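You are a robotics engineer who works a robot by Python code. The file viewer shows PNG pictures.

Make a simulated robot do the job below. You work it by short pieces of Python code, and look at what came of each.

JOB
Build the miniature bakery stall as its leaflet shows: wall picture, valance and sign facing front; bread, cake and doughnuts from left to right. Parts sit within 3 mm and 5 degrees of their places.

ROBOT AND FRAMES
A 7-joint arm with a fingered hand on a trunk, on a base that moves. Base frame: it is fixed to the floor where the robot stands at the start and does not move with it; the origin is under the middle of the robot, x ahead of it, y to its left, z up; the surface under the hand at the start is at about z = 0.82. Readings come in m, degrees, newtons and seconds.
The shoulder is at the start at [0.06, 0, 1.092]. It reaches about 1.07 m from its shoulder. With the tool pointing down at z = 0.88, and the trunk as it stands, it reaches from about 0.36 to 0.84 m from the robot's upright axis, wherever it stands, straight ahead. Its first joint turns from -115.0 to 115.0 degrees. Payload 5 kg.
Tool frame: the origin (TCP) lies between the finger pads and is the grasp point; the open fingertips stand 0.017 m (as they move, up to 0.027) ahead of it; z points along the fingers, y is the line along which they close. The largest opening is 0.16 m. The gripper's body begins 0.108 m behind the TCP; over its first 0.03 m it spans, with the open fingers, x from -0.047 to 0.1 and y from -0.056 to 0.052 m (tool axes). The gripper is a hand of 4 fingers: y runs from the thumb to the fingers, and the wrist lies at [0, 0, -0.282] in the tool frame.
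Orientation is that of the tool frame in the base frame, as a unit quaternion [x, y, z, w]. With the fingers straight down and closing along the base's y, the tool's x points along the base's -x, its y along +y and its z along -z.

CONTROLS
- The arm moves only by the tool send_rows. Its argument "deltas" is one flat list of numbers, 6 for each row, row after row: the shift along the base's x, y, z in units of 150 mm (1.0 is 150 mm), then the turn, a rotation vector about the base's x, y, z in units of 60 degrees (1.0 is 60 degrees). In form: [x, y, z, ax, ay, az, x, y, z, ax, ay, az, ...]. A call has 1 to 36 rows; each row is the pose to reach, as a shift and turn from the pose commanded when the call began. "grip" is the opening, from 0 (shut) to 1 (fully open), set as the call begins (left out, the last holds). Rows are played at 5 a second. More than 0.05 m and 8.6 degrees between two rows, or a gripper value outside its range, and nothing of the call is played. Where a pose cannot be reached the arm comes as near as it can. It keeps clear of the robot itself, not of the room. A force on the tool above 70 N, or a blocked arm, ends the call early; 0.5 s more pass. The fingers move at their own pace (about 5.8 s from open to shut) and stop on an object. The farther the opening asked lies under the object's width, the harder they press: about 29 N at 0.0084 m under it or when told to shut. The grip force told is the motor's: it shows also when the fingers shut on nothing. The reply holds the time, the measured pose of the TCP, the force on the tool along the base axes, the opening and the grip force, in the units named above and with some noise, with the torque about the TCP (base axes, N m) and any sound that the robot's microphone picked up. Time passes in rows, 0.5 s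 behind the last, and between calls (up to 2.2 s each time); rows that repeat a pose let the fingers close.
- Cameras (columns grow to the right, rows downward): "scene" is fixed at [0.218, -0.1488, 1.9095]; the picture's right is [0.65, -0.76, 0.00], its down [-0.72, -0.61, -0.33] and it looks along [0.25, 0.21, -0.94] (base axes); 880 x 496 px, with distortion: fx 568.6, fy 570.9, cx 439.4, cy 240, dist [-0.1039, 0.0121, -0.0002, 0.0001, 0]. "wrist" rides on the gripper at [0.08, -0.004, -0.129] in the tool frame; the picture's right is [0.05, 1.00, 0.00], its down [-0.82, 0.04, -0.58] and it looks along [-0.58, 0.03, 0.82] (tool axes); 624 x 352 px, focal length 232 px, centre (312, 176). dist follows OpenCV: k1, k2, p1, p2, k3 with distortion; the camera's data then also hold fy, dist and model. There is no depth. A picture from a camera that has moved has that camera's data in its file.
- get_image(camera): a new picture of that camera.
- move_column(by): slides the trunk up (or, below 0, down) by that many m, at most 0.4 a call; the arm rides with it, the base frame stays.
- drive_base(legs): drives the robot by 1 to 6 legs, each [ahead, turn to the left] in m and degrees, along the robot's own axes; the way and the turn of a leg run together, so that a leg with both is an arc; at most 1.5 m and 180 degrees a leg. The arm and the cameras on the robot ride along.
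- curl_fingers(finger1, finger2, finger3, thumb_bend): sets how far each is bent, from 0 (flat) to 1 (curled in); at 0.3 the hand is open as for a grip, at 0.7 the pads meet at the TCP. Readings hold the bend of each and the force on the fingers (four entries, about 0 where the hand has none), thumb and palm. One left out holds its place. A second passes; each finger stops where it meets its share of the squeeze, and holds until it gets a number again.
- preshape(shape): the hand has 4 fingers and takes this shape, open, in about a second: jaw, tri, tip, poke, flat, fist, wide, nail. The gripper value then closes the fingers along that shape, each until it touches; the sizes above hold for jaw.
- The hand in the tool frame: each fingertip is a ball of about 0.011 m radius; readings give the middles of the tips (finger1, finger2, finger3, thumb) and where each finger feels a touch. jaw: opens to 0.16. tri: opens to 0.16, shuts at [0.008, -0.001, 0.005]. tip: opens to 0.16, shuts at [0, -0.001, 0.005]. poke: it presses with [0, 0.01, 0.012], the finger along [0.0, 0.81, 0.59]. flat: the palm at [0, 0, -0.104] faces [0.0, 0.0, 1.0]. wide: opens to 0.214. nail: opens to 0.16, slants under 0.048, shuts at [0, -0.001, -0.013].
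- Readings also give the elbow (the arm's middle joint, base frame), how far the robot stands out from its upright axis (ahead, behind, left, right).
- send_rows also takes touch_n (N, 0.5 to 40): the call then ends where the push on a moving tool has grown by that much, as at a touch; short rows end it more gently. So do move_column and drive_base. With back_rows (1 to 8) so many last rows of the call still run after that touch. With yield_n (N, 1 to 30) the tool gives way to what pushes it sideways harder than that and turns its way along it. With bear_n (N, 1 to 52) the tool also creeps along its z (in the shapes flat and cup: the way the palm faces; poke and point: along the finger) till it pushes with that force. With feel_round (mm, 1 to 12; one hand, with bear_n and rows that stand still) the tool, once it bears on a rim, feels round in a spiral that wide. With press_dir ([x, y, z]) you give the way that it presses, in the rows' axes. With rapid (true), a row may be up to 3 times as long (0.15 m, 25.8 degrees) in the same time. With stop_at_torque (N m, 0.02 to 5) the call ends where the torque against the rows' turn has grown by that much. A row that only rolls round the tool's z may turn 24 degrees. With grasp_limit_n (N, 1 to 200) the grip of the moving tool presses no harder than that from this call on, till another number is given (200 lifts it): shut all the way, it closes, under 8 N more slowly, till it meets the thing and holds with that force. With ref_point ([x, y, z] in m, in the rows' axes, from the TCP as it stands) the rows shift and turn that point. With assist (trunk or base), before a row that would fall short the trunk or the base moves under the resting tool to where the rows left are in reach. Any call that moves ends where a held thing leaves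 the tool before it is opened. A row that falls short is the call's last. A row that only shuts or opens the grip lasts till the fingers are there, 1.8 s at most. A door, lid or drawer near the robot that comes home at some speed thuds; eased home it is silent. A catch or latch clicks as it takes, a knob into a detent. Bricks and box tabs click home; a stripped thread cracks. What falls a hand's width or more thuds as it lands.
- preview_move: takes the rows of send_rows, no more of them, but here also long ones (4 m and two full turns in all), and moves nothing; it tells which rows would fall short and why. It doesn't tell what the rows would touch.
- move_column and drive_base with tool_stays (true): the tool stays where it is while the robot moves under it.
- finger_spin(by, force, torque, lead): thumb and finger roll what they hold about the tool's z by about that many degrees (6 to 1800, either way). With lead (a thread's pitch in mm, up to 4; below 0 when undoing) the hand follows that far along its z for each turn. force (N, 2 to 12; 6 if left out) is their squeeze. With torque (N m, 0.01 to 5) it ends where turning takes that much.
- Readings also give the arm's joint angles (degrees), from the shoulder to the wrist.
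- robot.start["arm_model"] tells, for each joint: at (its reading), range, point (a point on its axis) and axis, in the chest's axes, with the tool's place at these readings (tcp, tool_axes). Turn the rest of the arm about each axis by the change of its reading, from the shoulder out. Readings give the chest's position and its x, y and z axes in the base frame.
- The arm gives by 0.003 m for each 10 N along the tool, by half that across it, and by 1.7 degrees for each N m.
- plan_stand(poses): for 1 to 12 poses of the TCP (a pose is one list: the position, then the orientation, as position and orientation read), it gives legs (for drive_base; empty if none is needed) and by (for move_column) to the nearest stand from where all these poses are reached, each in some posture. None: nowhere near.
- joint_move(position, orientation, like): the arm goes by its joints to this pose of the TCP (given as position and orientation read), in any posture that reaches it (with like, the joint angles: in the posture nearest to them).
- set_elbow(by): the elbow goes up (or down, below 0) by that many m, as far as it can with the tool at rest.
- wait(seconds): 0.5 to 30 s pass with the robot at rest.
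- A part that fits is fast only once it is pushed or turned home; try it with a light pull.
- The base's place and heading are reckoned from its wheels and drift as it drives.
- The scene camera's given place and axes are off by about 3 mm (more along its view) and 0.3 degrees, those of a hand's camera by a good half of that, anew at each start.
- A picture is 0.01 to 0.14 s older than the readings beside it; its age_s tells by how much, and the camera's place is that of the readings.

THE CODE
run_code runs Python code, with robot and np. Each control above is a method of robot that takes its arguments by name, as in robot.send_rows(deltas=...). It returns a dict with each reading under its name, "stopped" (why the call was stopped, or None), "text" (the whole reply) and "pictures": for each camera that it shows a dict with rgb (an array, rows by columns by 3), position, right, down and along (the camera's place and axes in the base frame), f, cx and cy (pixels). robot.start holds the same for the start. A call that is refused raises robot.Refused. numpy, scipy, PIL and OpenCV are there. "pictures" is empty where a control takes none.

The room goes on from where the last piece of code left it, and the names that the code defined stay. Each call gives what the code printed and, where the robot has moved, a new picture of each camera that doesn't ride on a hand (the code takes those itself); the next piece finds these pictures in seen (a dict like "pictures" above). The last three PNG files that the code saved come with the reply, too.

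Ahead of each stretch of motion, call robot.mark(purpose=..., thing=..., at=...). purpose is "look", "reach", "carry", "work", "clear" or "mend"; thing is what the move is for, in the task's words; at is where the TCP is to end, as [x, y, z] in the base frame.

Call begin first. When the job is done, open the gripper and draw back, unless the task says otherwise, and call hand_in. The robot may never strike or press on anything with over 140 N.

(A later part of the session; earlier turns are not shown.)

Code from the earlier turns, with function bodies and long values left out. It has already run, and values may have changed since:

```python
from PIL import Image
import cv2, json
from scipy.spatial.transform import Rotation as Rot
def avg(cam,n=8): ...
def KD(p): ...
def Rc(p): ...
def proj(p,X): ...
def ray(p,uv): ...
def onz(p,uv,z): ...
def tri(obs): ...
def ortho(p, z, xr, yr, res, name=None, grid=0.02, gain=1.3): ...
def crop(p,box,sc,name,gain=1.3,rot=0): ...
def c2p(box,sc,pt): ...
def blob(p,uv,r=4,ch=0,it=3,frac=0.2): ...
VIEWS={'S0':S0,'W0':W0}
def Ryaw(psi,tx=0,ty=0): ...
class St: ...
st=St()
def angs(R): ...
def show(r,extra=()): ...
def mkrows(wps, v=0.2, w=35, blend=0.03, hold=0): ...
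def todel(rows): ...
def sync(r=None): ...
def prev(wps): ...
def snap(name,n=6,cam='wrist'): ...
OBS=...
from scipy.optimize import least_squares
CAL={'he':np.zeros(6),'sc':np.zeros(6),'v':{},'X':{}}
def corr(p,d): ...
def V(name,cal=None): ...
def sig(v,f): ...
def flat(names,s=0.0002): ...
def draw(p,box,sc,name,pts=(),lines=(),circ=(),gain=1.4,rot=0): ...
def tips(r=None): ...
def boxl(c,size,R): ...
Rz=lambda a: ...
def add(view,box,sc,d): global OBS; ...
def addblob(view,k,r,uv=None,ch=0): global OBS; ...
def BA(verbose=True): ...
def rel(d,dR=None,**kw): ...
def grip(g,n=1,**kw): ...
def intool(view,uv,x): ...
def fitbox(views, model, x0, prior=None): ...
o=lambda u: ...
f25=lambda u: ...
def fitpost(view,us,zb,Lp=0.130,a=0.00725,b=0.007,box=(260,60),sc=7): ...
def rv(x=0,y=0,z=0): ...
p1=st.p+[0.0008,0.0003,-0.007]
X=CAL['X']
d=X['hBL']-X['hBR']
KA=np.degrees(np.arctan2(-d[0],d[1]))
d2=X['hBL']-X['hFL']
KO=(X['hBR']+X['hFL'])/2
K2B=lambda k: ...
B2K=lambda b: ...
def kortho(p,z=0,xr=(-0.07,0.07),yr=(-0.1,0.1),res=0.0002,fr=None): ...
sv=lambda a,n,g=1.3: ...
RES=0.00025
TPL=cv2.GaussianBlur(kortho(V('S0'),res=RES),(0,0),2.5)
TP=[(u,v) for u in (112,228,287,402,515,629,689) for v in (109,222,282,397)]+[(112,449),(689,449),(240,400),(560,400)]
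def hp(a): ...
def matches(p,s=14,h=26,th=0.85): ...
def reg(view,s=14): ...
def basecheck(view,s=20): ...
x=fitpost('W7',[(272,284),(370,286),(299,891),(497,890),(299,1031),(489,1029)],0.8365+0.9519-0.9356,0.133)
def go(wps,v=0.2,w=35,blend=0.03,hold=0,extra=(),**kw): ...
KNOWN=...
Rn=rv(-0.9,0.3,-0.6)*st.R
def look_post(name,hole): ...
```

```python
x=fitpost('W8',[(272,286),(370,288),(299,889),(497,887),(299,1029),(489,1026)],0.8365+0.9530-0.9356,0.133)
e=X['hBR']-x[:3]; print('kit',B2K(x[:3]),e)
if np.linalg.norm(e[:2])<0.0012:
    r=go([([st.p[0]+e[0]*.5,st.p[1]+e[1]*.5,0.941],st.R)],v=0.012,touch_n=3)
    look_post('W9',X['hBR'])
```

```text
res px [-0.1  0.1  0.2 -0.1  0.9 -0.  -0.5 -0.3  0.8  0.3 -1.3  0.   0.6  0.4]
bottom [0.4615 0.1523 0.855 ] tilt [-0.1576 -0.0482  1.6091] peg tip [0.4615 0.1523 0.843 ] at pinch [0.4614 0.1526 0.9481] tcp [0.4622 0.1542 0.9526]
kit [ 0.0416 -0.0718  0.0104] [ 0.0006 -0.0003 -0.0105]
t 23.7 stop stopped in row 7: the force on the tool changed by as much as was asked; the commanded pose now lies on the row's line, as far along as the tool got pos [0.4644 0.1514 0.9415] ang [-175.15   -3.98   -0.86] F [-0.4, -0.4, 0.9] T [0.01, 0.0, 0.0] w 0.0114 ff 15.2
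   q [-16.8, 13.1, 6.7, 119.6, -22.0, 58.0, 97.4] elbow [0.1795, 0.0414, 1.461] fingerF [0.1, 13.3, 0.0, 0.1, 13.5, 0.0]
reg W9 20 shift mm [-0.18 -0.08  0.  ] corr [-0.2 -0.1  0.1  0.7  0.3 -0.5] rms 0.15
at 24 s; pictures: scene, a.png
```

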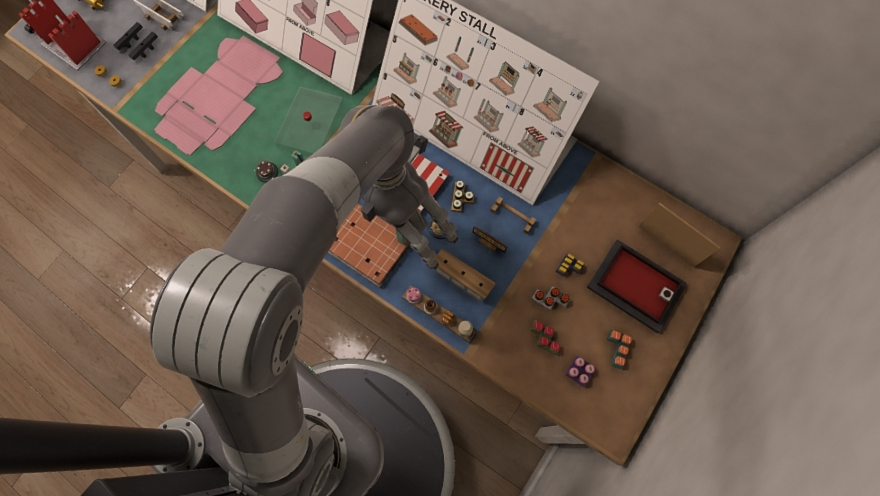

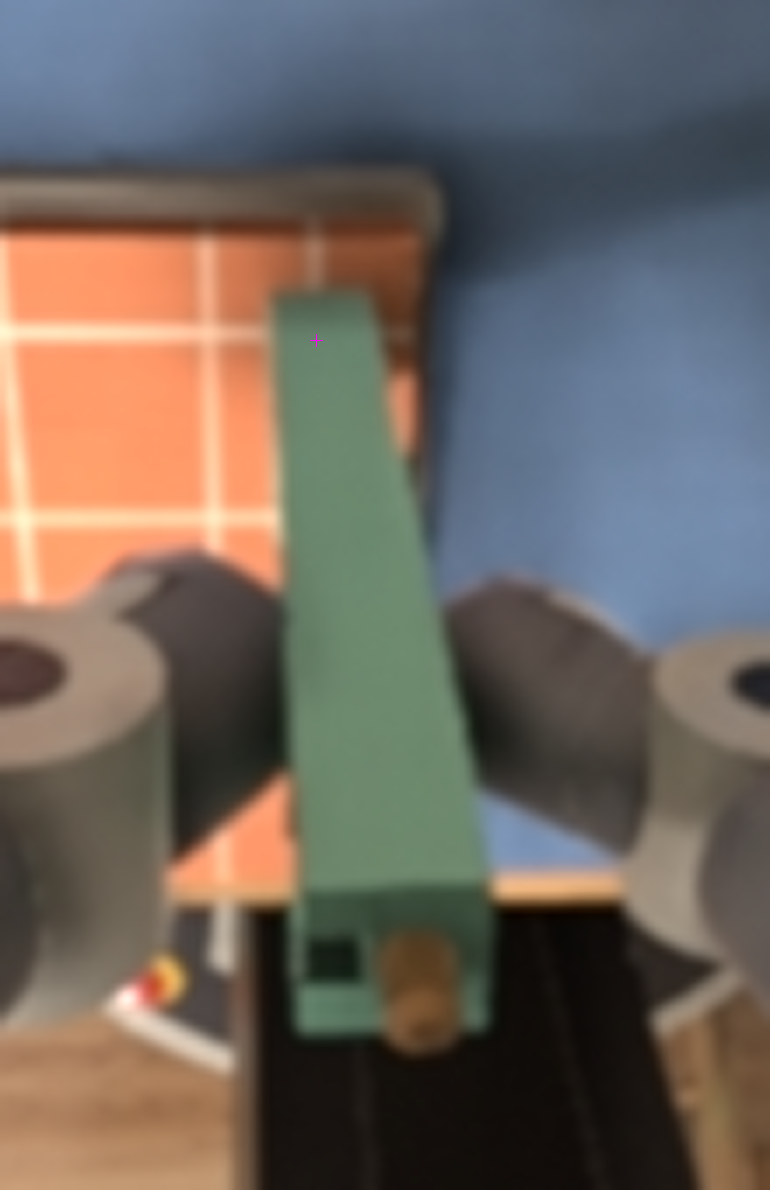

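```python
robot.mark(purpose='work',thing='right back post (green)',at=[0.463,0.152,0.94])
print(st.p)
r=rel([-0.0007,0.0007,-0.003],v=0.008,touch_n=6,extra=['touch'])
snap('W10',8); reg('W10'); p=V('W10')
draw(p,(260,60,370,230),7,'a.png',lines=boxl(X['hBR']+[0,0,.0665],[.0145,.014,.133],Rz(6.2)),gain=1.5)
print(st.p)
```

```text
[0.4643 0.1524 0.9415]
t 25.3 stop stopped in row 4: the force on the tool changed by as much as was asked; the commanded pose now lies on the row's line, as far along as the tool got pos [0.4638 0.1536 0.9414] ang [-175.15   -3.98   -0.86] F [-0.7, 0.2, 2.1] T [-0.01, 0.01, 0.01] w 0.0121 ff 14.4
   q [-16.9, 13.1, 6.7, 119.6, -22.0, 58.0, 97.5] elbow [0.1795, 0.0414, 1.461] fingerF [0.0, 14.4, 0.0, 0.0, 14.6, 0.0]
   touch [None, [0.0002, 0.0067, 0.0057], None, [0.0001, -0.007, 0.0039]]
reg W10 20 shift mm [-0.52 -0.75  0.  ] corr [-1.3 -0.4  1.3  1.3  0.  -0.8] rms 0.15
[0.4642 0.1525 0.9411]
at 25 s; pictures: scene, a.png
```

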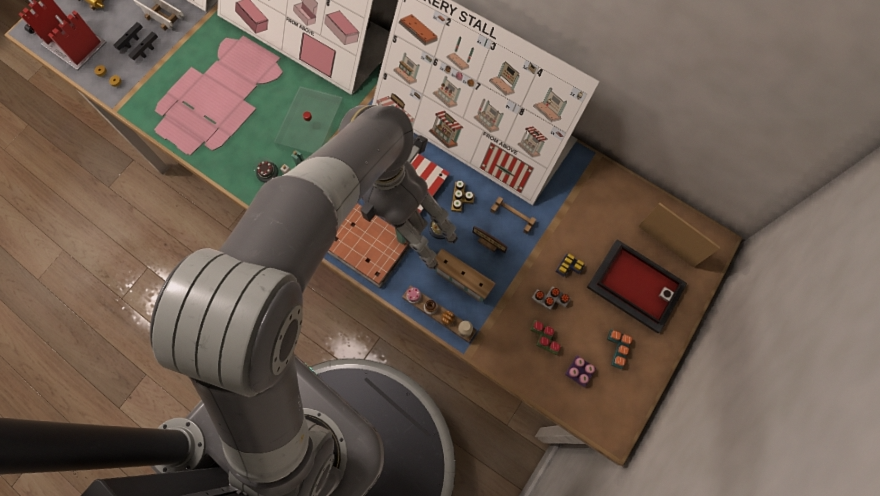

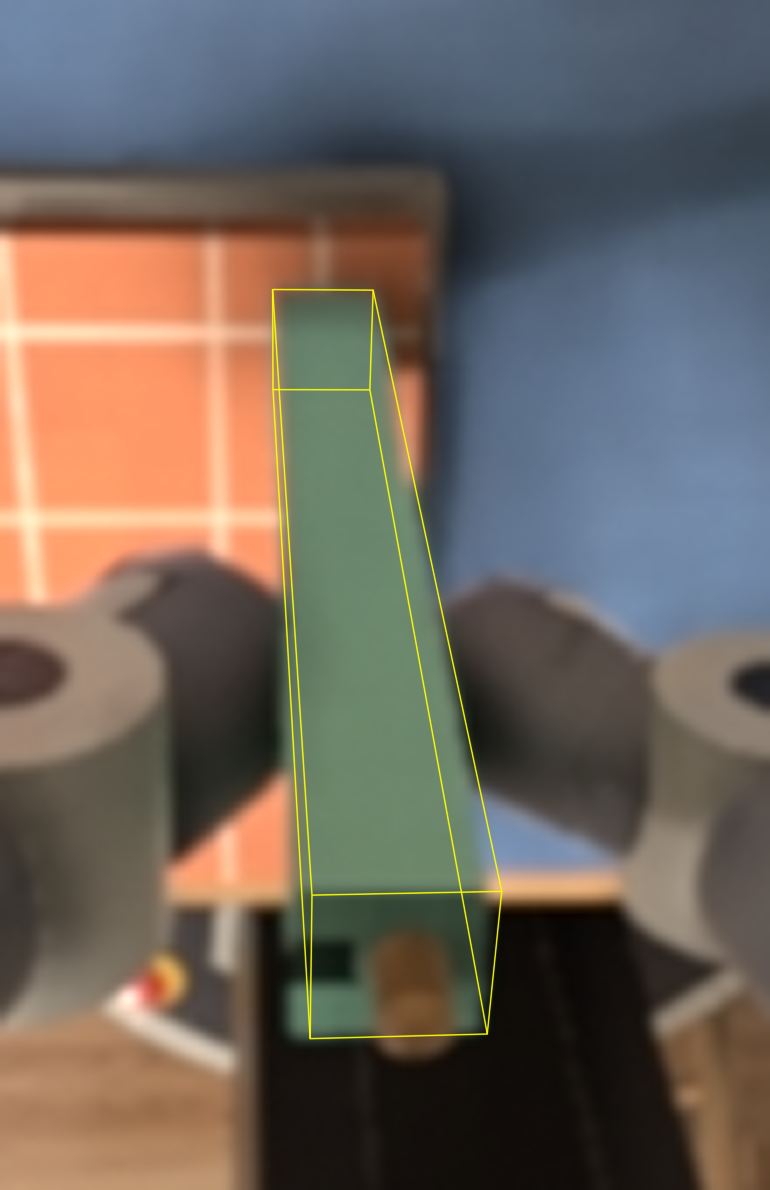

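```python
robot.mark(purpose='clear',thing='right back post (green)',at=[0.464,0.153,1.025])
grip(0.036)
g2=np.mean([X['g2'+c] for c in 'abcd'],0); Rg=Ryaw(6.2,-3.2)
tg=np.array([g2[0],g2[1],0.9375])-Rg.apply([0,-0.001,0.0045]); tg[2]=0.942
robot.mark(purpose='reach',thing='left back post (green)',at=[float(v) for v in tg])
r=go([([st.p[0],st.p[1],1.03],st.R),([0.448,0.27,1.035],Ryaw(-84,-3.2)),([tg[0],tg[1],1.025],Rg),([tg[0],tg[1],0.985],Rg)],v=[0.1,0.15,0.15,0.08],w=41,extra=['fingertips','bend'])
snap('W11',8); reg('W11'); p=V('W11')
L=boxl(X['hBR']+[0,0,.0665],[.0145,.014,.133],Rz(6.2))
for g_ in ['g2','w1']: L+=boxl(np.mean([X[g_+c] for c in 'abcd'],0)-[0,0,.0665],[.0145,.014,.133],Rz(6.2))
draw(p,(0,0,380,200),4,'a.png',lines=L,gain=1.6)
snap('S11',8,'scene'); draw(V('S11'),(360,180,440,260),10,'b.png',lines=L[:6],gain=1.6); basecheck('S11')
```

```text
t 26.8 stop None pos [0.463  0.1525 0.9413] ang [-175.15   -3.98   -0.86] F [-0.2, 0.0, 0.0] T [-0.01, 0.02, -0.01] w 0.0364 ff 0.0
   q [-16.9, 13.2, 6.7, 119.7, -22.0, 57.9, 97.5] elbow [0.1804, 0.0404, 1.459] fingerF [0.1, 0.1, 0.0, 0.1, 0.1, 0.1]
   fingertips [[0.0293, 0.1249, -0.0139], [-0.0005, 0.0292, 0.0058], [-0.03, 0.1249, -0.0136], [-0.0006, -0.0313, 0.0042]]
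t 33.4 stop None pos [0.4323 0.383  0.9849] ang [ 6.19 -3.12  0.29] F [0.0, -0.2, -0.3] T [0.01, 0.0, 0.01] w 0.0366 ff 0.1
   q [-19.0, 22.9, 31.6, 101.9, -29.5, 66.7, -60.1] elbow [0.2248, 0.0764, 1.4389] fingerF [0.0, 0.1, 0.1, 0.0, 0.0, 0.0]
   fingertips [[0.0306, 0.1222, -0.0123], [-0.0005, 0.0292, 0.0058], [-0.03, 0.1249, -0.0136], [-0.0006, -0.0313, 0.0042]]
   bend [0.03, 0.61, 0.01, 0.61]
reg W11 27 shift mm [-0.75 -0.5   0.  ] corr [-0.   0.3  0.5  0.2  1.6 -1.4] rms 0.14
base S11 30 shift mm [-0.   -0.01] deg 0.0
at 33 s; pictures: scene, a.png, b.png
```

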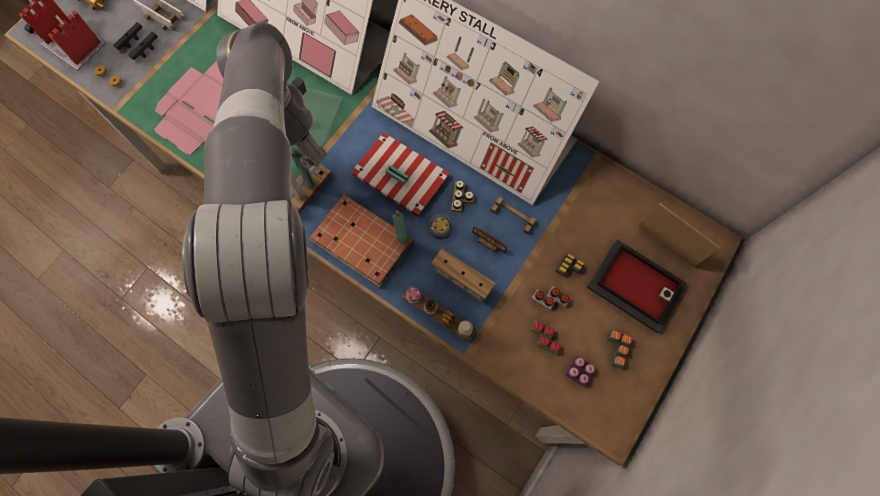

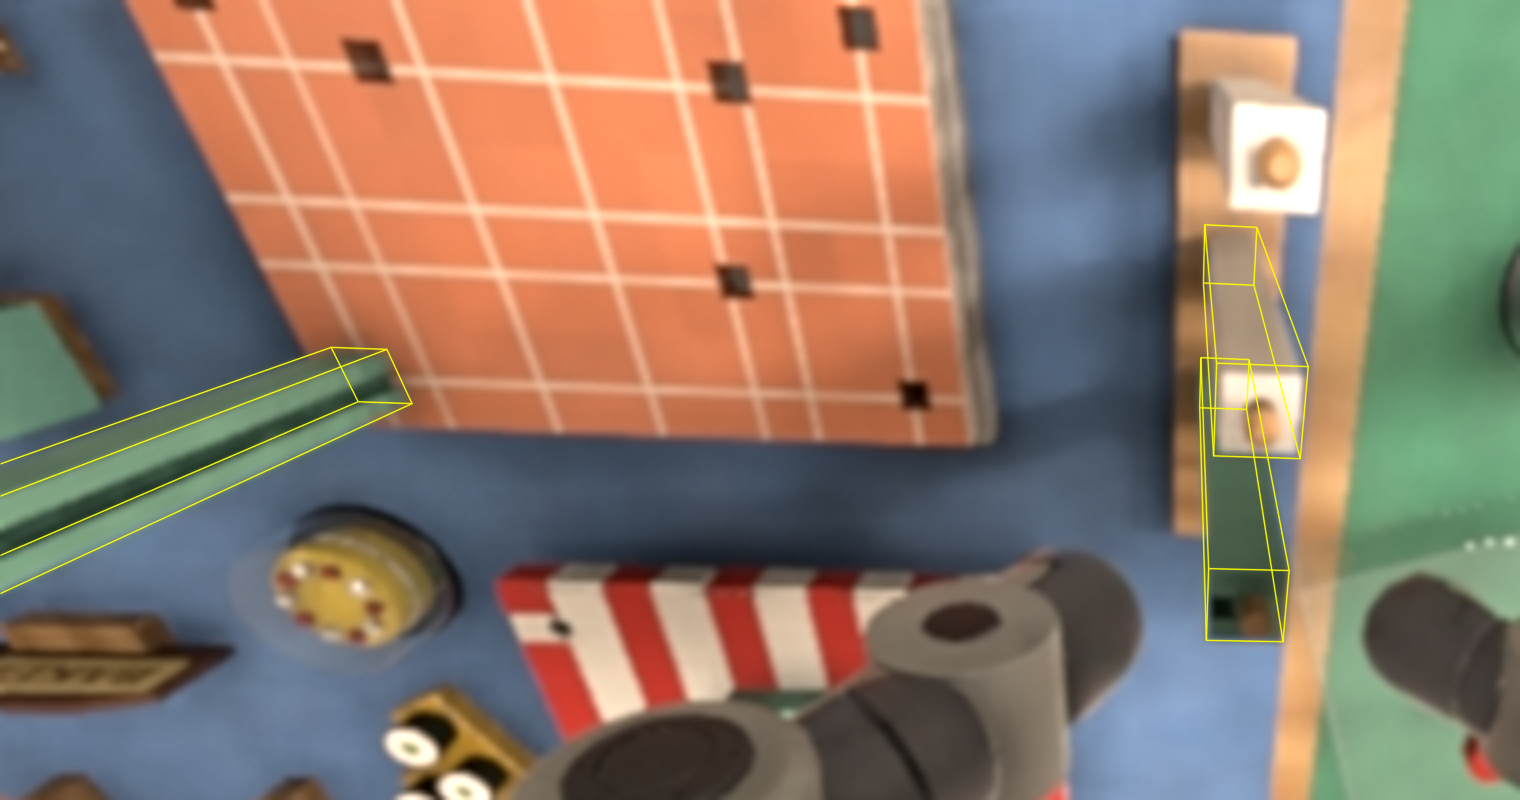

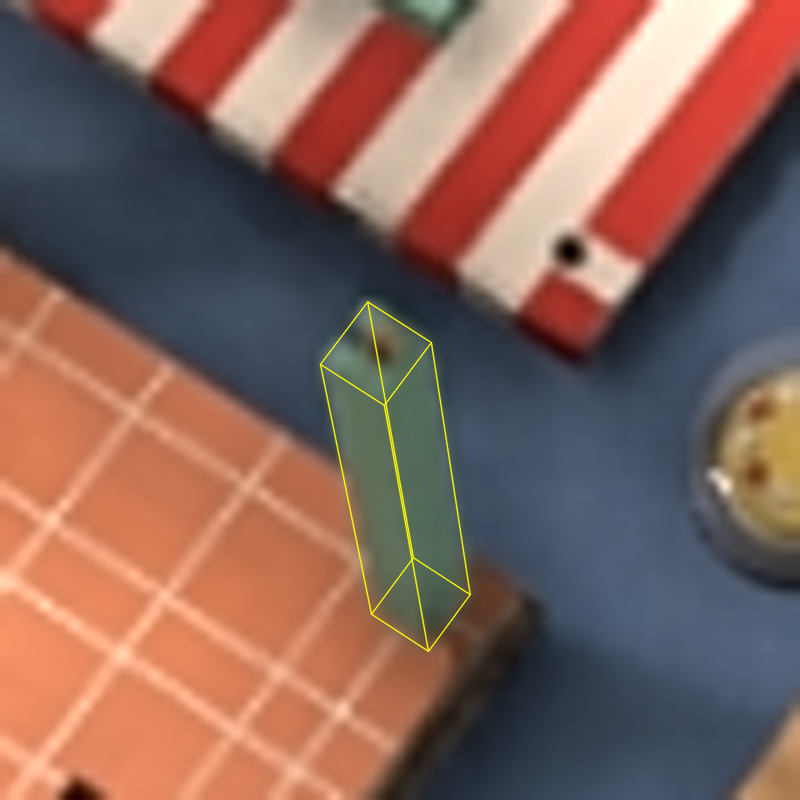

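```python
go([(tg,Rg)],v=0.07)
r=grip(0,1,grasp_limit_n=15)
r=robot.curl_fingers(finger1=0.58,finger3=0.58); show(r,['fingertips','bend','touch','shape'])
snap('W12',8); reg('W12'); p=V('W12'); draw(p,(0,0,624,352),2.5,'a.png',lines=L,gain=1.6)
```

```text
t 34.6 stop None pos [0.4311 0.383  0.9427] ang [ 6.19 -3.23  0.28] F [0.5, -1.3, -0.4] T [0.03, -0.04, 0.01] w 0.0366 ff 0.2
   q [-19.9, 26.1, 30.6, 104.3, -29.7, 60.4, -56.5] elbow [0.2408, 0.0879, 1.4228] fingerF [0.0, 0.0, 0.0, 0.0, 0.1, 0.1]
t 36.5 stop None pos [0.4311 0.3829 0.9428] ang [ 5.96 -3.22  0.06] F [-0.5, 0.6, 0.4] T [0.01, 0.0, -0.02] w 0.0116 ff 14.9
   q [-19.8, 26.0, 30.6, 104.4, -29.7, 60.3, -56.5] elbow [0.2408, 0.0879, 1.4228] fingerF [0.0, 13.5, 0.1, 0.0, 13.4, 0.0]
   fingertips [[0.0299, 0.1126, -0.0061], [0.0003, 0.0143, 0.0047], [-0.0308, 0.1122, -0.0052], [0.0, -0.0168, 0.0027]]
t 37.6 stop None pos [0.4311 0.3829 0.9428] ang [ 5.96 -3.22  0.06] F [-1.0, -0.1, -0.2] T [-0.04, -0.04, -0.01] w 0.0905 ff 13.2
   q [-19.8, 26.0, 30.6, 104.4, -29.7, 60.4, -56.5] elbow [0.2408, 0.0879, 1.4228] fingerF [0.1, 13.4, 0.1, 0.0, 13.5, 0.0]
   fingertips [[0.0305, 0.0835, 0.0091], [0.0003, 0.0143, 0.0047], [-0.0296, 0.0855, 0.009], [0.0, -0.0168, 0.0027]]
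   bend [0.33, 0.69, 0.32, 0.67]
   touch [None, [0.0002, 0.0063, 0.005], None, [0.0001, -0.0075, 0.0045]]
   shape fingers
reg W12 24 shift mm [0.88 0.09 0.  ] corr [ 0.2 -0.  -0.4  3.5 -0.1 -0.6] rms 0.15
at 38 s; pictures: scene, a.png
```

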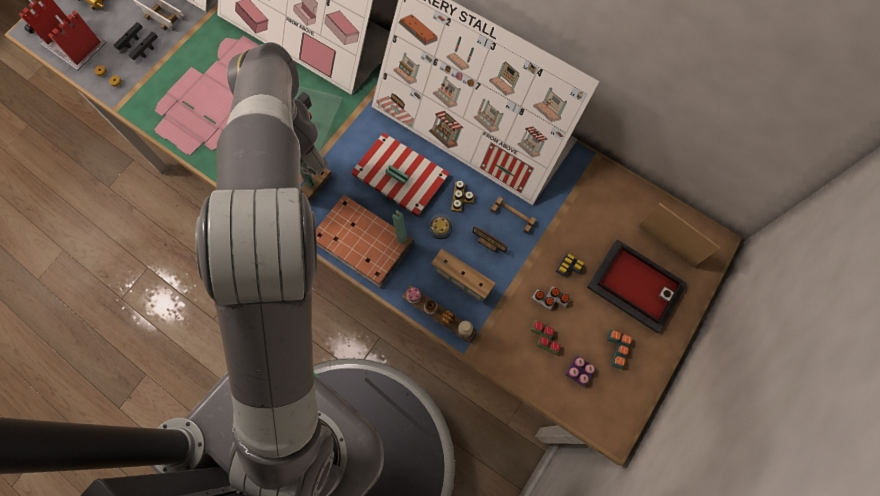

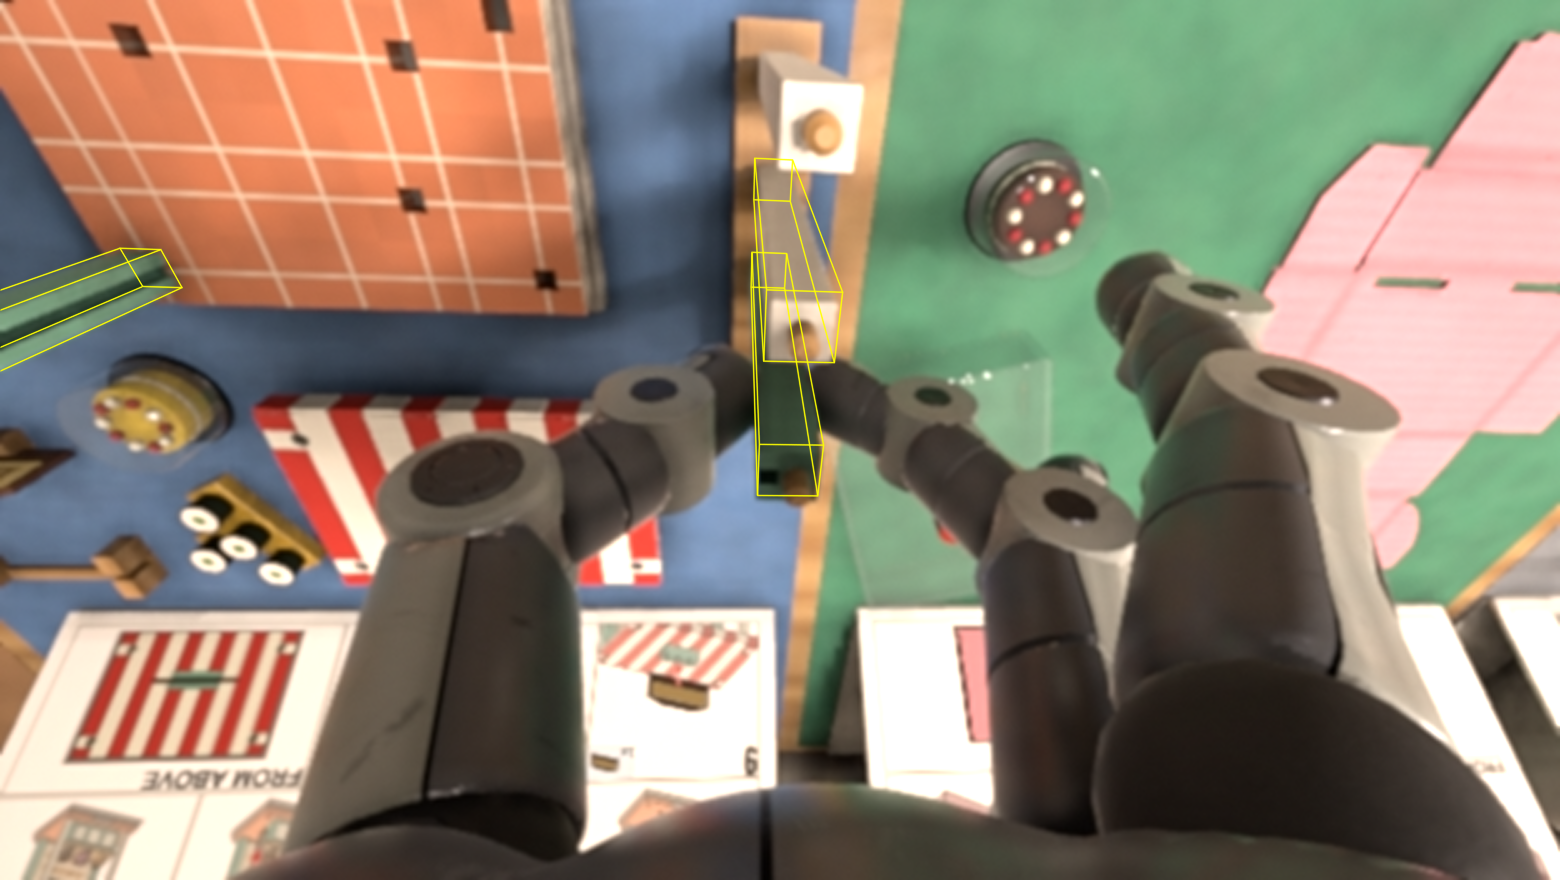

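```python
hBL=X['hBL']; off=st.p-np.r_[g2[:2],0.8364]; seat=hBL+off
robot.mark(purpose='carry',thing='left back post (green)',at=[float(v) for v in seat])
r=go([(st.p+[0,0,0.018],Rg),([st.p[0],st.p[1],1.010],Rg),([seat[0],seat[1],1.008],Rg)],v=[0.03,0.08,0.1],extra=['fingertips','bend','touch'])
if min(r['bend'][0],r['bend'][2])>0.54 and not r['stopped']:
    r=go([([seat[0],seat[1],seat[2]+0.017],Rg)],v=0.06)
look_post('W13',hBL); crop(VIEWS['W13'],(0,0,624,352),2.5,'b.png'); print(tips(),seat)
```

```text
t 40.6 stop None pos [0.4452 0.2954 1.0076] ang [ 6.08 -3.1   0.06] F [0.5, 0.4, 0.3] T [-0.02, 0.02, -0.04] w 0.0874 ff 13.7
   q [-8.7, 14.3, 30.9, 109.0, -23.8, 67.0, -72.9] elbow [0.1833, 0.0394, 1.4578] fingerF [0.0, 13.2, 0.0, 0.0, 13.6, 0.0]
   fingertips [[0.0296, 0.0801, 0.01], [0.0003, 0.0143, 0.0047], [-0.0301, 0.0816, 0.0113], [0.0, -0.0168, 0.0027]]
   bend [0.35, 0.69, 0.33, 0.67]
   touch [None, [-0.0006, 0.0062, 0.0052], None, [0.0, -0.0082, 0.0036]]
reg W13 28 shift mm [ 0.97 -0.19  0.  ] corr [ 0.2 -0.3 -0.3  1.8 -0.   0.6] rms 0.11
[[0.4072 0.3723 1.002 ]
 [0.4434 0.3098 1.0037]
 [0.4664 0.3802 1.0007]
 [0.447  0.2789 1.004 ]] [0.4464 0.2963 0.9501]
at 41 s; pictures: scene, a.png, b.png
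```

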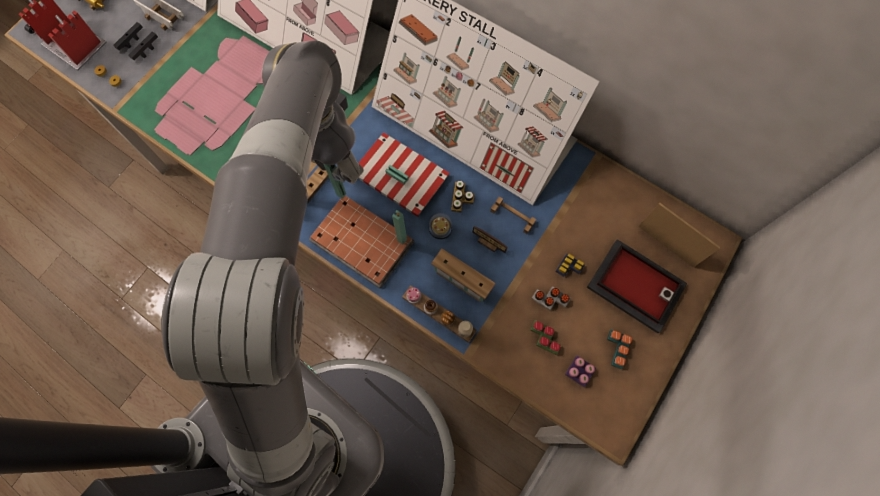

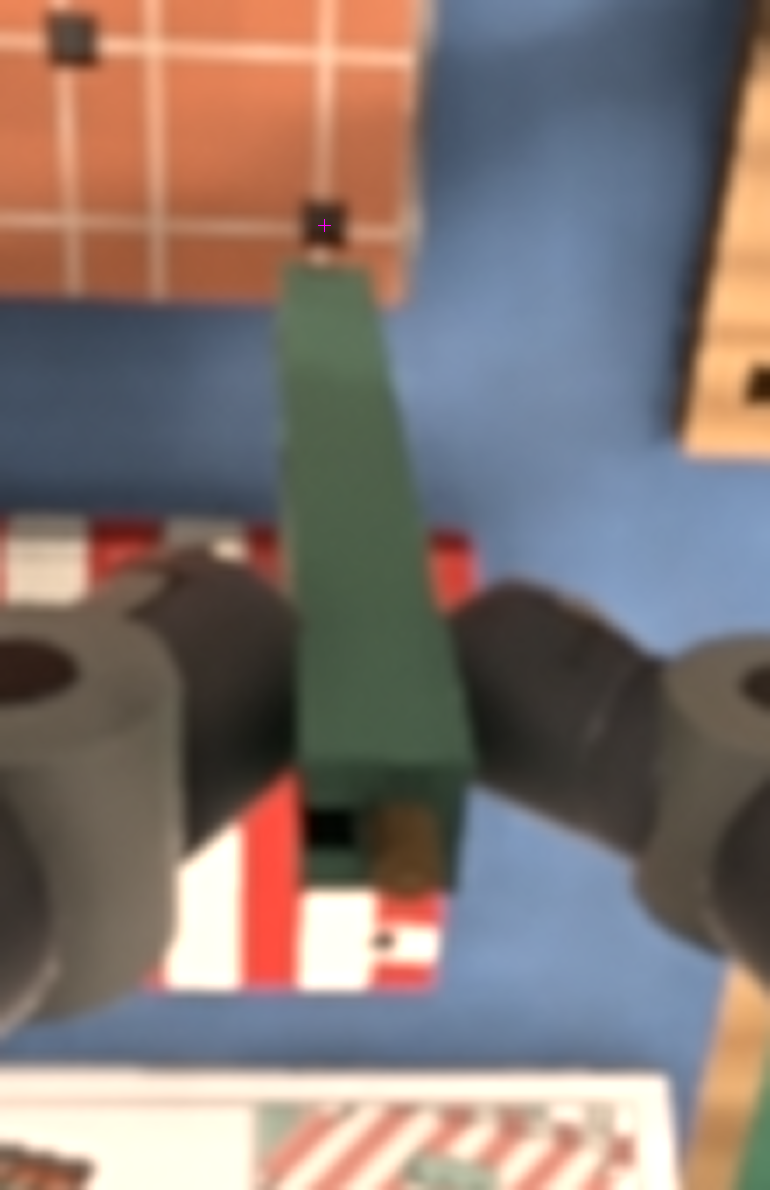

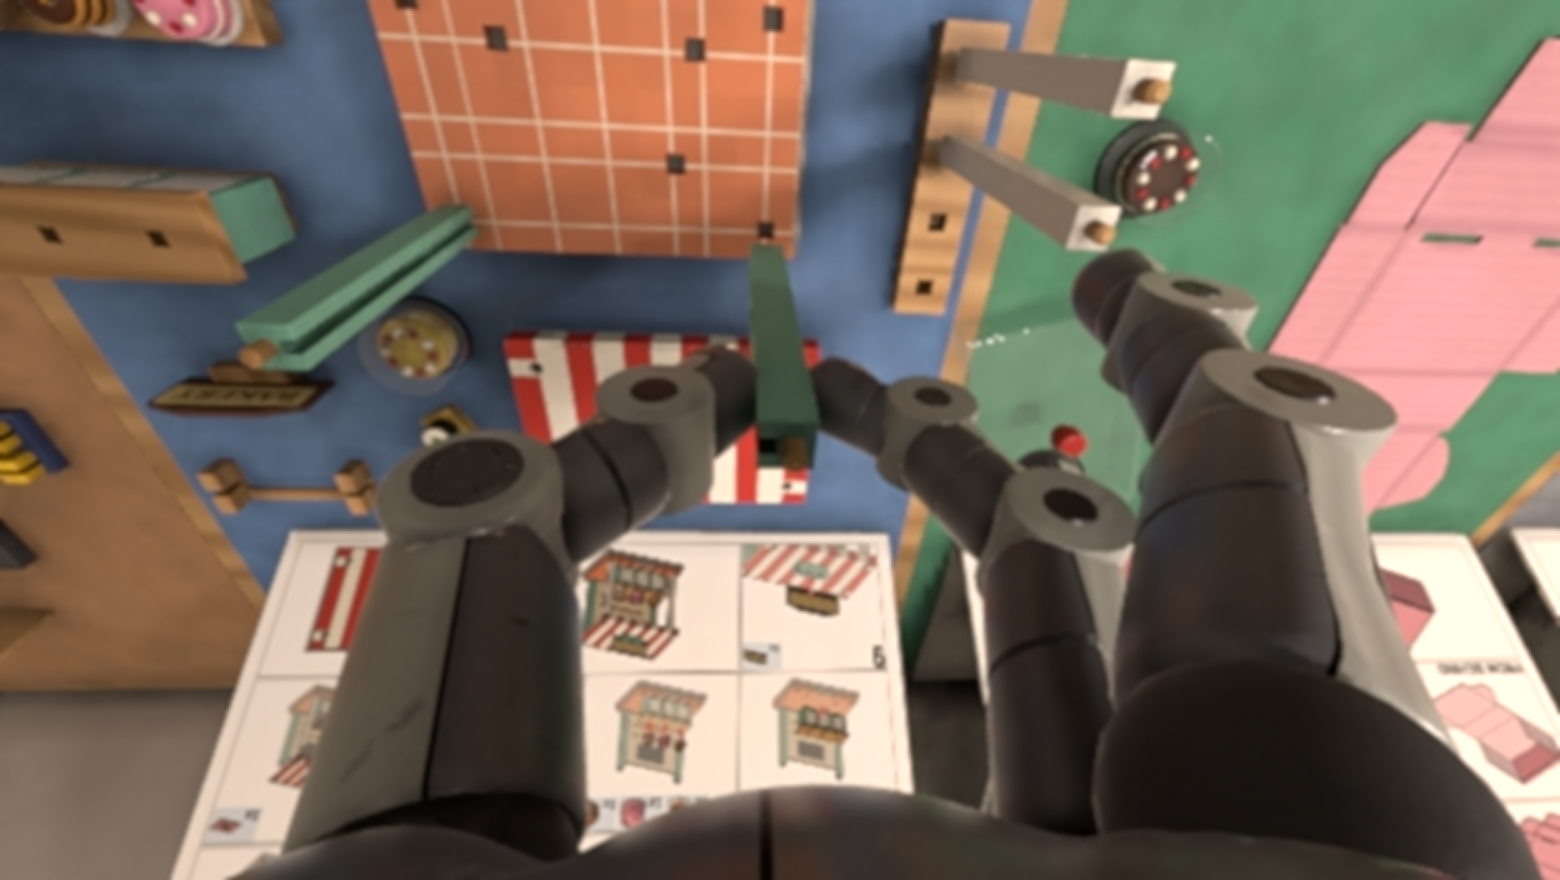

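```python
r=robot.curl_fingers(finger1=0.6,finger3=0.6); show(r,['fingertips','bend','touch','shape']); print(r['text'][-400:]); print(tips())
```

```text
t 41.6 stop None pos [0.4452 0.2957 1.0076] ang [ 6.08 -3.1   0.06] F [0.9, -1.0, 0.0] T [0.0, 0.0, 0.02] w 0.0693 ff 13.1
   q [-8.8, 14.3, 30.9, 109.0, -23.9, 67.1, -72.8] elbow [0.1833, 0.0394, 1.4578] fingerF [0.0, 13.2, 0.1, 0.1, 13.6, 0.1]
   fingertips [[0.0303, 0.0617, 0.0127], [0.0003, 0.0143, 0.0047], [-0.0299, 0.063, 0.0158], [0.0, -0.0168, 0.0027]]
   bend [0.44, 0.69, 0.42, 0.67]
   touch [None, [-0.0006, 0.0053, 0.0054], None, [-0.0004, -0.0089, 0.004]]
   shape fingers
-, [-0.0006, 0.0053, 0.0054], -, [-0.0004, -0.0089, 0.004]]
joint angles: [-8.8, 14.3, 30.9, 109.0, -23.9, 67.1, -72.8]
elbow: [0.1833, 0.0394, 1.4578]
trunk travel left (down, up): [-0.701, 0.289]
robot x, y, heading: [0.002, 0.0006, -0.1]
stands out: [0.508, 0.302, 0.378, 0.345]
chest position: [0.0006, 0.0007, 1.0938]
chest axes: [[1.0, 0.0, -0.0001], [0.0, 1.0, -0.0001], [0.0001, 0.0001, 1.0]]
[[0.4085 0.3544 0.9983]
 [0.4434 0.3101 1.0037]
 [0.4682 0.3623 0.9952]
 [0.447  0.2792 1.004 ]]
at 42 s; pictures: scene
```

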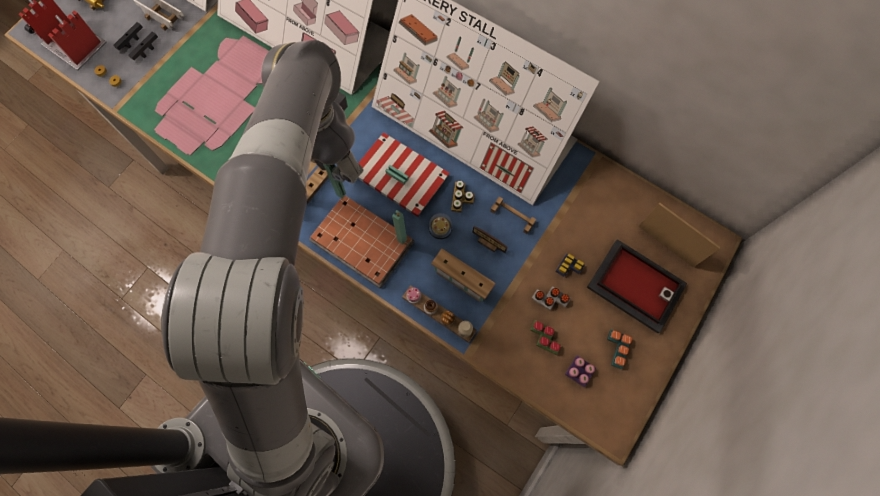

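```python
r=robot.curl_fingers(finger1=0.62,finger3=0.62); show(r,['fingertips','bend','touch'])
x=fitpost('W13',[(285,263),(370,266),(303,762),(474,763),(304,886),(460,889)],0.8365+1.0076-0.9428+0.001,0.133); print('kit',B2K(x[:3]))
```

```text
t 42.5 stop None pos [0.4452 0.2957 1.0076] ang [ 6.08 -3.1   0.06] F [0.6, 0.6, -0.3] T [0.0, 0.01, 0.01] w 0.0505 ff 13.4
   q [-8.8, 14.3, 30.9, 109.0, -23.9, 67.1, -72.8] elbow [0.1833, 0.0394, 1.4578] fingerF [0.1, 13.2, 0.0, 0.0, 13.6, 0.0]
   fingertips [[0.0299, 0.0398, 0.0138], [0.0003, 0.0143, 0.0047], [-0.0295, 0.049, 0.0145], [0.0, -0.0168, 0.0027]]
   bend [0.54, 0.69, 0.49, 0.67]
   touch [None, [-0.0001, 0.0065, 0.0055], None, [0.0006, -0.0079, 0.0042]]
res px [-0.8 -0.1  0.8 -0.2 -0.5 -1.5  0.8 -1.5 -1.1  2.1  0.8  1.7 -2.1  0.2]
bottom [0.4444 0.2937 0.8987] tilt [ 0.1219 -0.9676  0.6139] peg tip [0.4446 0.2937 0.8867] at pinch [0.4426 0.2935 1.0031] tcp [0.4452 0.2954 1.0076]
kit [0.0399 0.0706 0.0542]
at 43 s; pictures: scene
```

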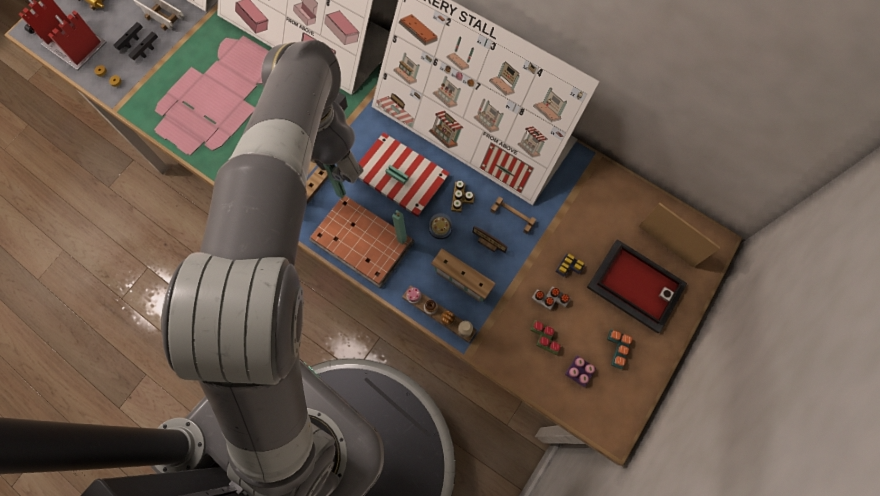

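```python
def tcp_of(view):
    # tool pose corrected by the view's registration
    p0=V(view,{'he':CAL['he'],'v':{}}); p1=V(view); dR=Rot.from_matrix(Rc(p1).T@Rc(p0))
    return p1['position']+dR.apply(VIEWS[view]['tcp']-p0['position']), dR*Rot.from_quat(VIEWS[view]['quat'])
def fitpost(view,us,zb,Lp=0.133,a=0.007,b=0.007,box=(260,60),sc=7,sz=0.0005,px=None):
    o=lambda u:c2p(box,sc,u); t,R=tcp_of(view); psi=angs(R)[0]
    M=[(-a,-b,0),(-a,b,0),(-a,-b,Lp),(-a,b,Lp),(a,-b,Lp),(a,b,Lp)]
    obs=[(Rz(psi).apply(m),o(u)) for m,u in zip(M,us) if u]
    pin=lambda x:R.inv().apply(x[:3]+Rot.from_rotvec(x[3:]).apply([0,0,t[2]-0.0045-x[2]])-t)
    x=fitbox([(view,obs)],None,np.r_[t[:2],zb,0,0,0],lambda x:[(x[2]-zb)/sz,x[5]/0.02,0 if px is None else (pin(x)[0]-px)/0.0007])
    Rp=Rot.from_rotvec(x[3:]); print('bottom',x[:3],'kit',B2K(x[:3]),'tilt',np.degrees(x[3:]),'yaw',round(psi+np.degrees(x[5]),1),'pinch(tool)',pin(x),'tcp',t,'below tcp',round(t[2]-x[2],4))
    return x
x=fitpost('W8',[(272,286),(370,288),(299,889),(497,887),(299,1029),(489,1026)],0.8365+0.9530-0.9356,0.133)
x=fitpost('W13',[(285,263),(370,266),(303,762),(474,763),(304,886),(460,889)],0.90,sz=0.01,px=-0.0005,a=.0068,b=.0068)
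addblob('W13','rk1',7); OBS.pop()
```

```text
res px [-0.1  0.1  0.2 -0.1  0.9  0.2 -0.5 -0.1  0.7 -0.1 -1.2 -0.3  0.9  0.4  0. ]
bottom [0.4618 0.1524 0.8554] kit [ 0.042  -0.0718  0.0108] tilt [-0.1675 -0.027   1.5071] yaw -173.6 pinch(tool) [-0.001   0.001   0.0046] tcp [0.4627 0.1541 0.9518] below tcp 0.0964
res px [-0.5 -0.   0.5 -0.1  0.5 -0.4 -0.3 -0.4 -0.2  0.6 -0.1  0.2 -0.2  0.2 -0.4]
bottom [0.4458 0.2941 0.8928] kit [0.0413 0.0709 0.0483] tilt [-0.1427  0.1652  0.5837] yaw 6.6 pinch(tool) [-0.0014 -0.0015  0.0044] tcp [0.4446 0.2955 1.0075] below tcp 0.1147
W13 rk1 [369.18 114.66] off [-0.14 -0.11]
at 43 s; pictures: none, as the robot has not moved
```

```python
e=hBL-x[:3]
r=go([([st.p[0]+e[0],st.p[1]+e[1]*.7,0.9725],Rg)],v=0.05,extra=['fingertips'])
look_post('W14',hBL); crop(VIEWS['W14'],(300,0,624,260),3.5,'b.png')
```

```text
t 44.0 stop None pos [0.4461 0.2975 0.9731] ang [ 6.2  -3.43 -0.19] F [-0.1, 0.2, -1.4] T [0.0, 0.0, 0.03] w 0.049 ff 13.7
   q [-9.6, 17.0, 30.3, 111.4, -23.8, 60.9, -69.5] elbow [0.2021, 0.0434, 1.4525] fingerF [0.0, 13.2, 0.0, 0.1, 13.6, 0.1]
   fingertips [[0.0306, 0.0384, 0.0121], [0.0003, 0.0143, 0.0047], [-0.0297, 0.047, 0.0151], [0.0, -0.0168, 0.0027]]
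reg W14 25 shift mm [-0.31  0.57  0.  ] corr [-0.1  0.3 -0.1  0.1 -0.8 -1.5] rms 0.17
at 44 s; pictures: scene, a.png, b.png
```

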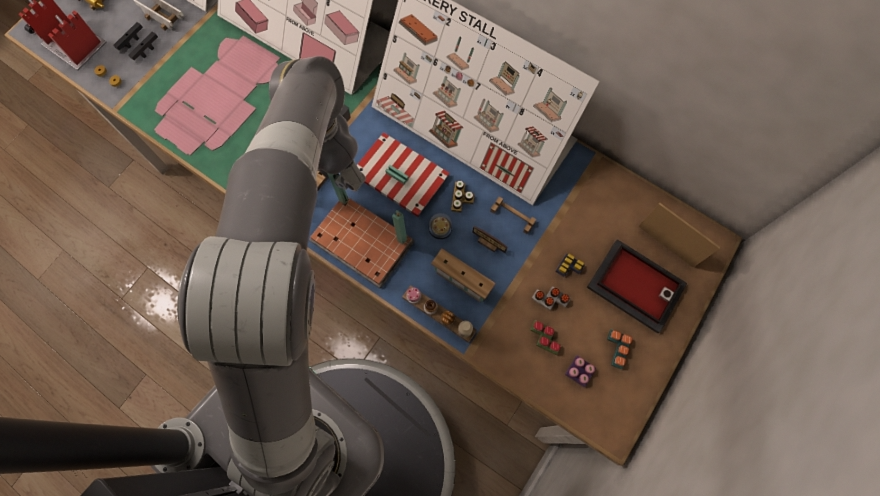

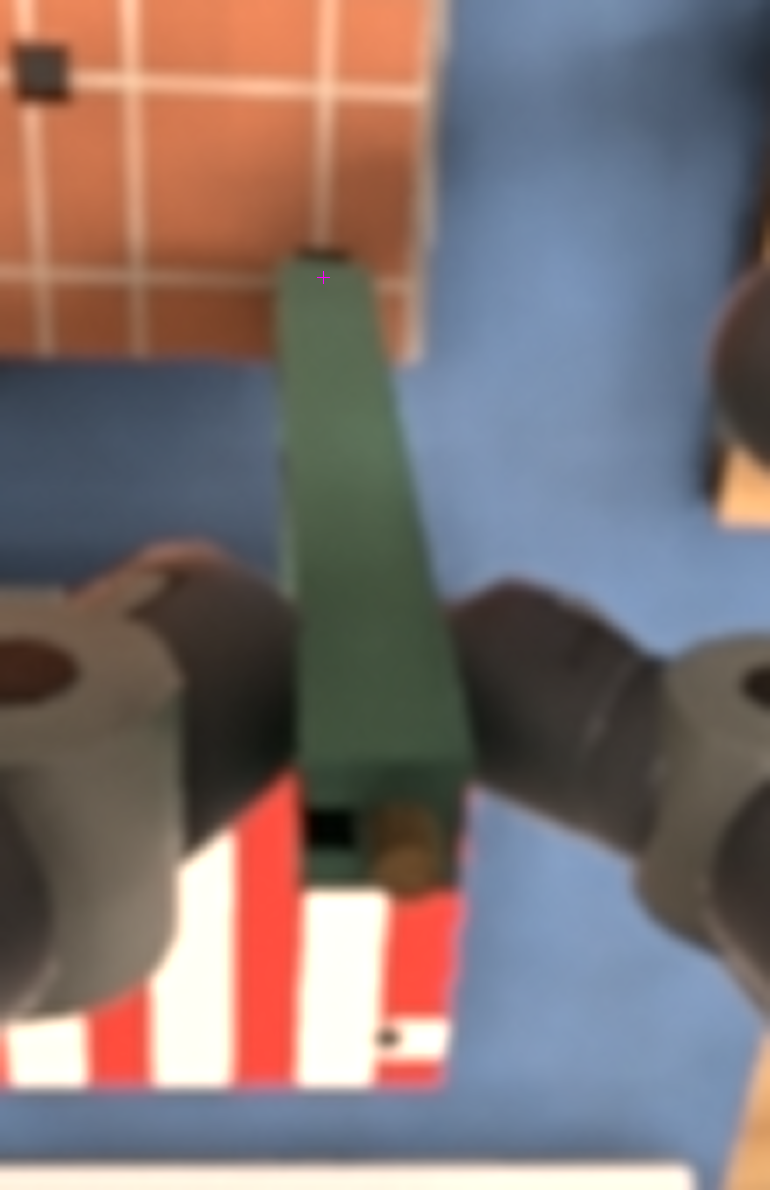

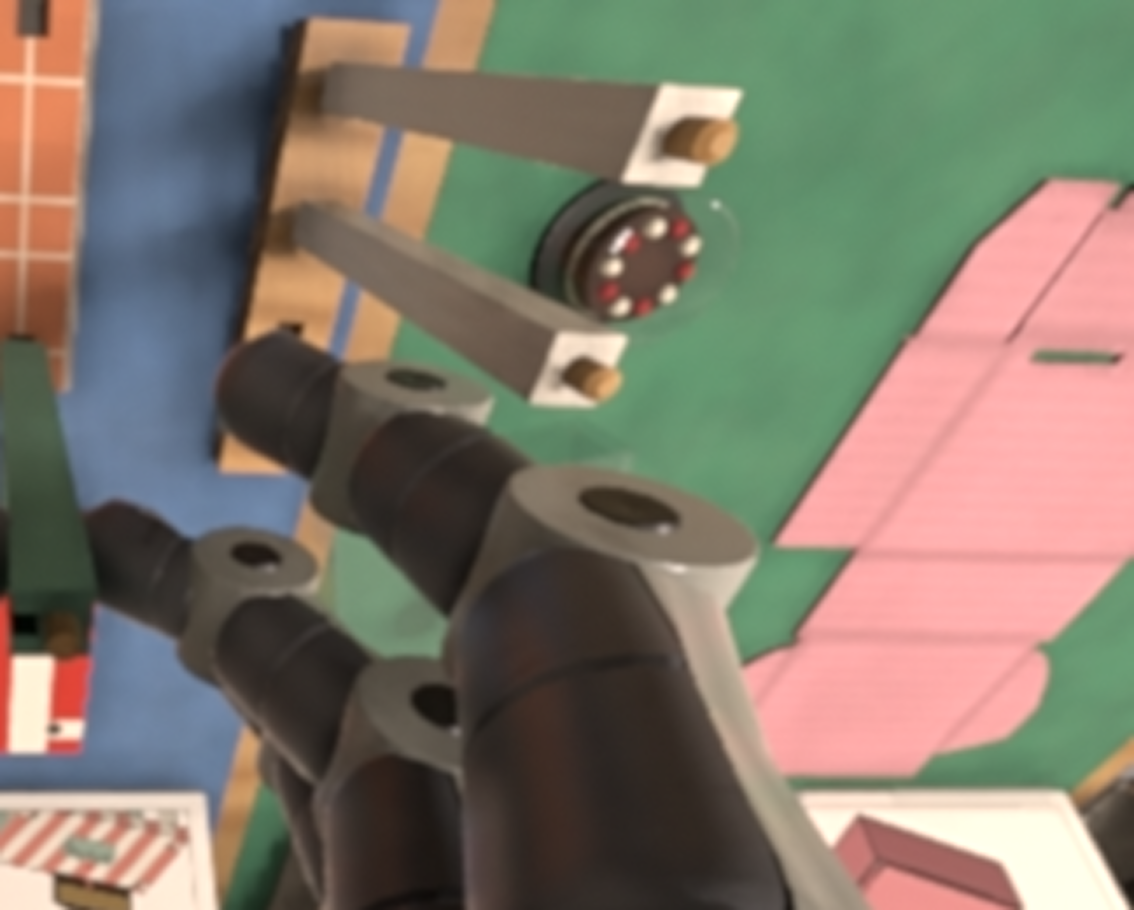

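```python
x=fitpost('W14',[(285,263),(370,266),(303,762),(474,763),(304,886),(460,889)],0.9731-.1147,sz=0.002,px=-0.001,a=.0068,b=.0068)
e=hBL-x[:3]; print(e)
q=st.p+[e[0],e[1],-0.002]
r=go([(q,Rg),([q[0],q[1],0.9545],Rg)],v=0.012,touch_n=4)
snap('W15',8); reg('W15'); p=V('W15')
draw(p,(260,60,370,230),7,'a.png',lines=boxl(hBL+[0,0,.0665],[.014,.014,.133],Rz(6.2)),gain=1.5)
```

```text
res px [-0.4  0.   0.5 -0.1  0.6 -0.3 -0.4 -0.3 -0.   0.5 -0.2  0.1 -0.2  0.1  0.1]
bottom [0.4474 0.2957 0.857 ] kit [0.0432 0.0723 0.0125] tilt [-0.1707 -0.0734  0.4144] yaw 6.7 pinch(tool) [-0.0008 -0.0016  0.0044] tcp [0.4463 0.2973 0.9734] below tcp 0.1164
[-0.001  -0.0002 -0.0125]
t 46.4 stop stopped in row 10: the force on the tool changed by as much as was asked; the commanded pose now lies on the row's line, as far along as the tool got pos [0.446  0.2973 0.9594] ang [ 6.08 -3.32 -0.18] F [-0.6, 0.1, 1.7] T [0.0, 0.02, 0.01] w 0.0486 ff 14.4
   q [-10.0, 18.1, 30.1, 112.2, -23.9, 58.7, -68.0] elbow [0.2057, 0.0473, 1.4495] fingerF [0.0, 14.1, 0.0, 0.1, 14.6, 0.0]
reg W15 24 shift mm [-1.31  0.57  0.  ] corr [-0.7  0.3  1.2 -2.1 -0.5 -0.1] rms 0.16
at 46 s; pictures: scene, a.png
```

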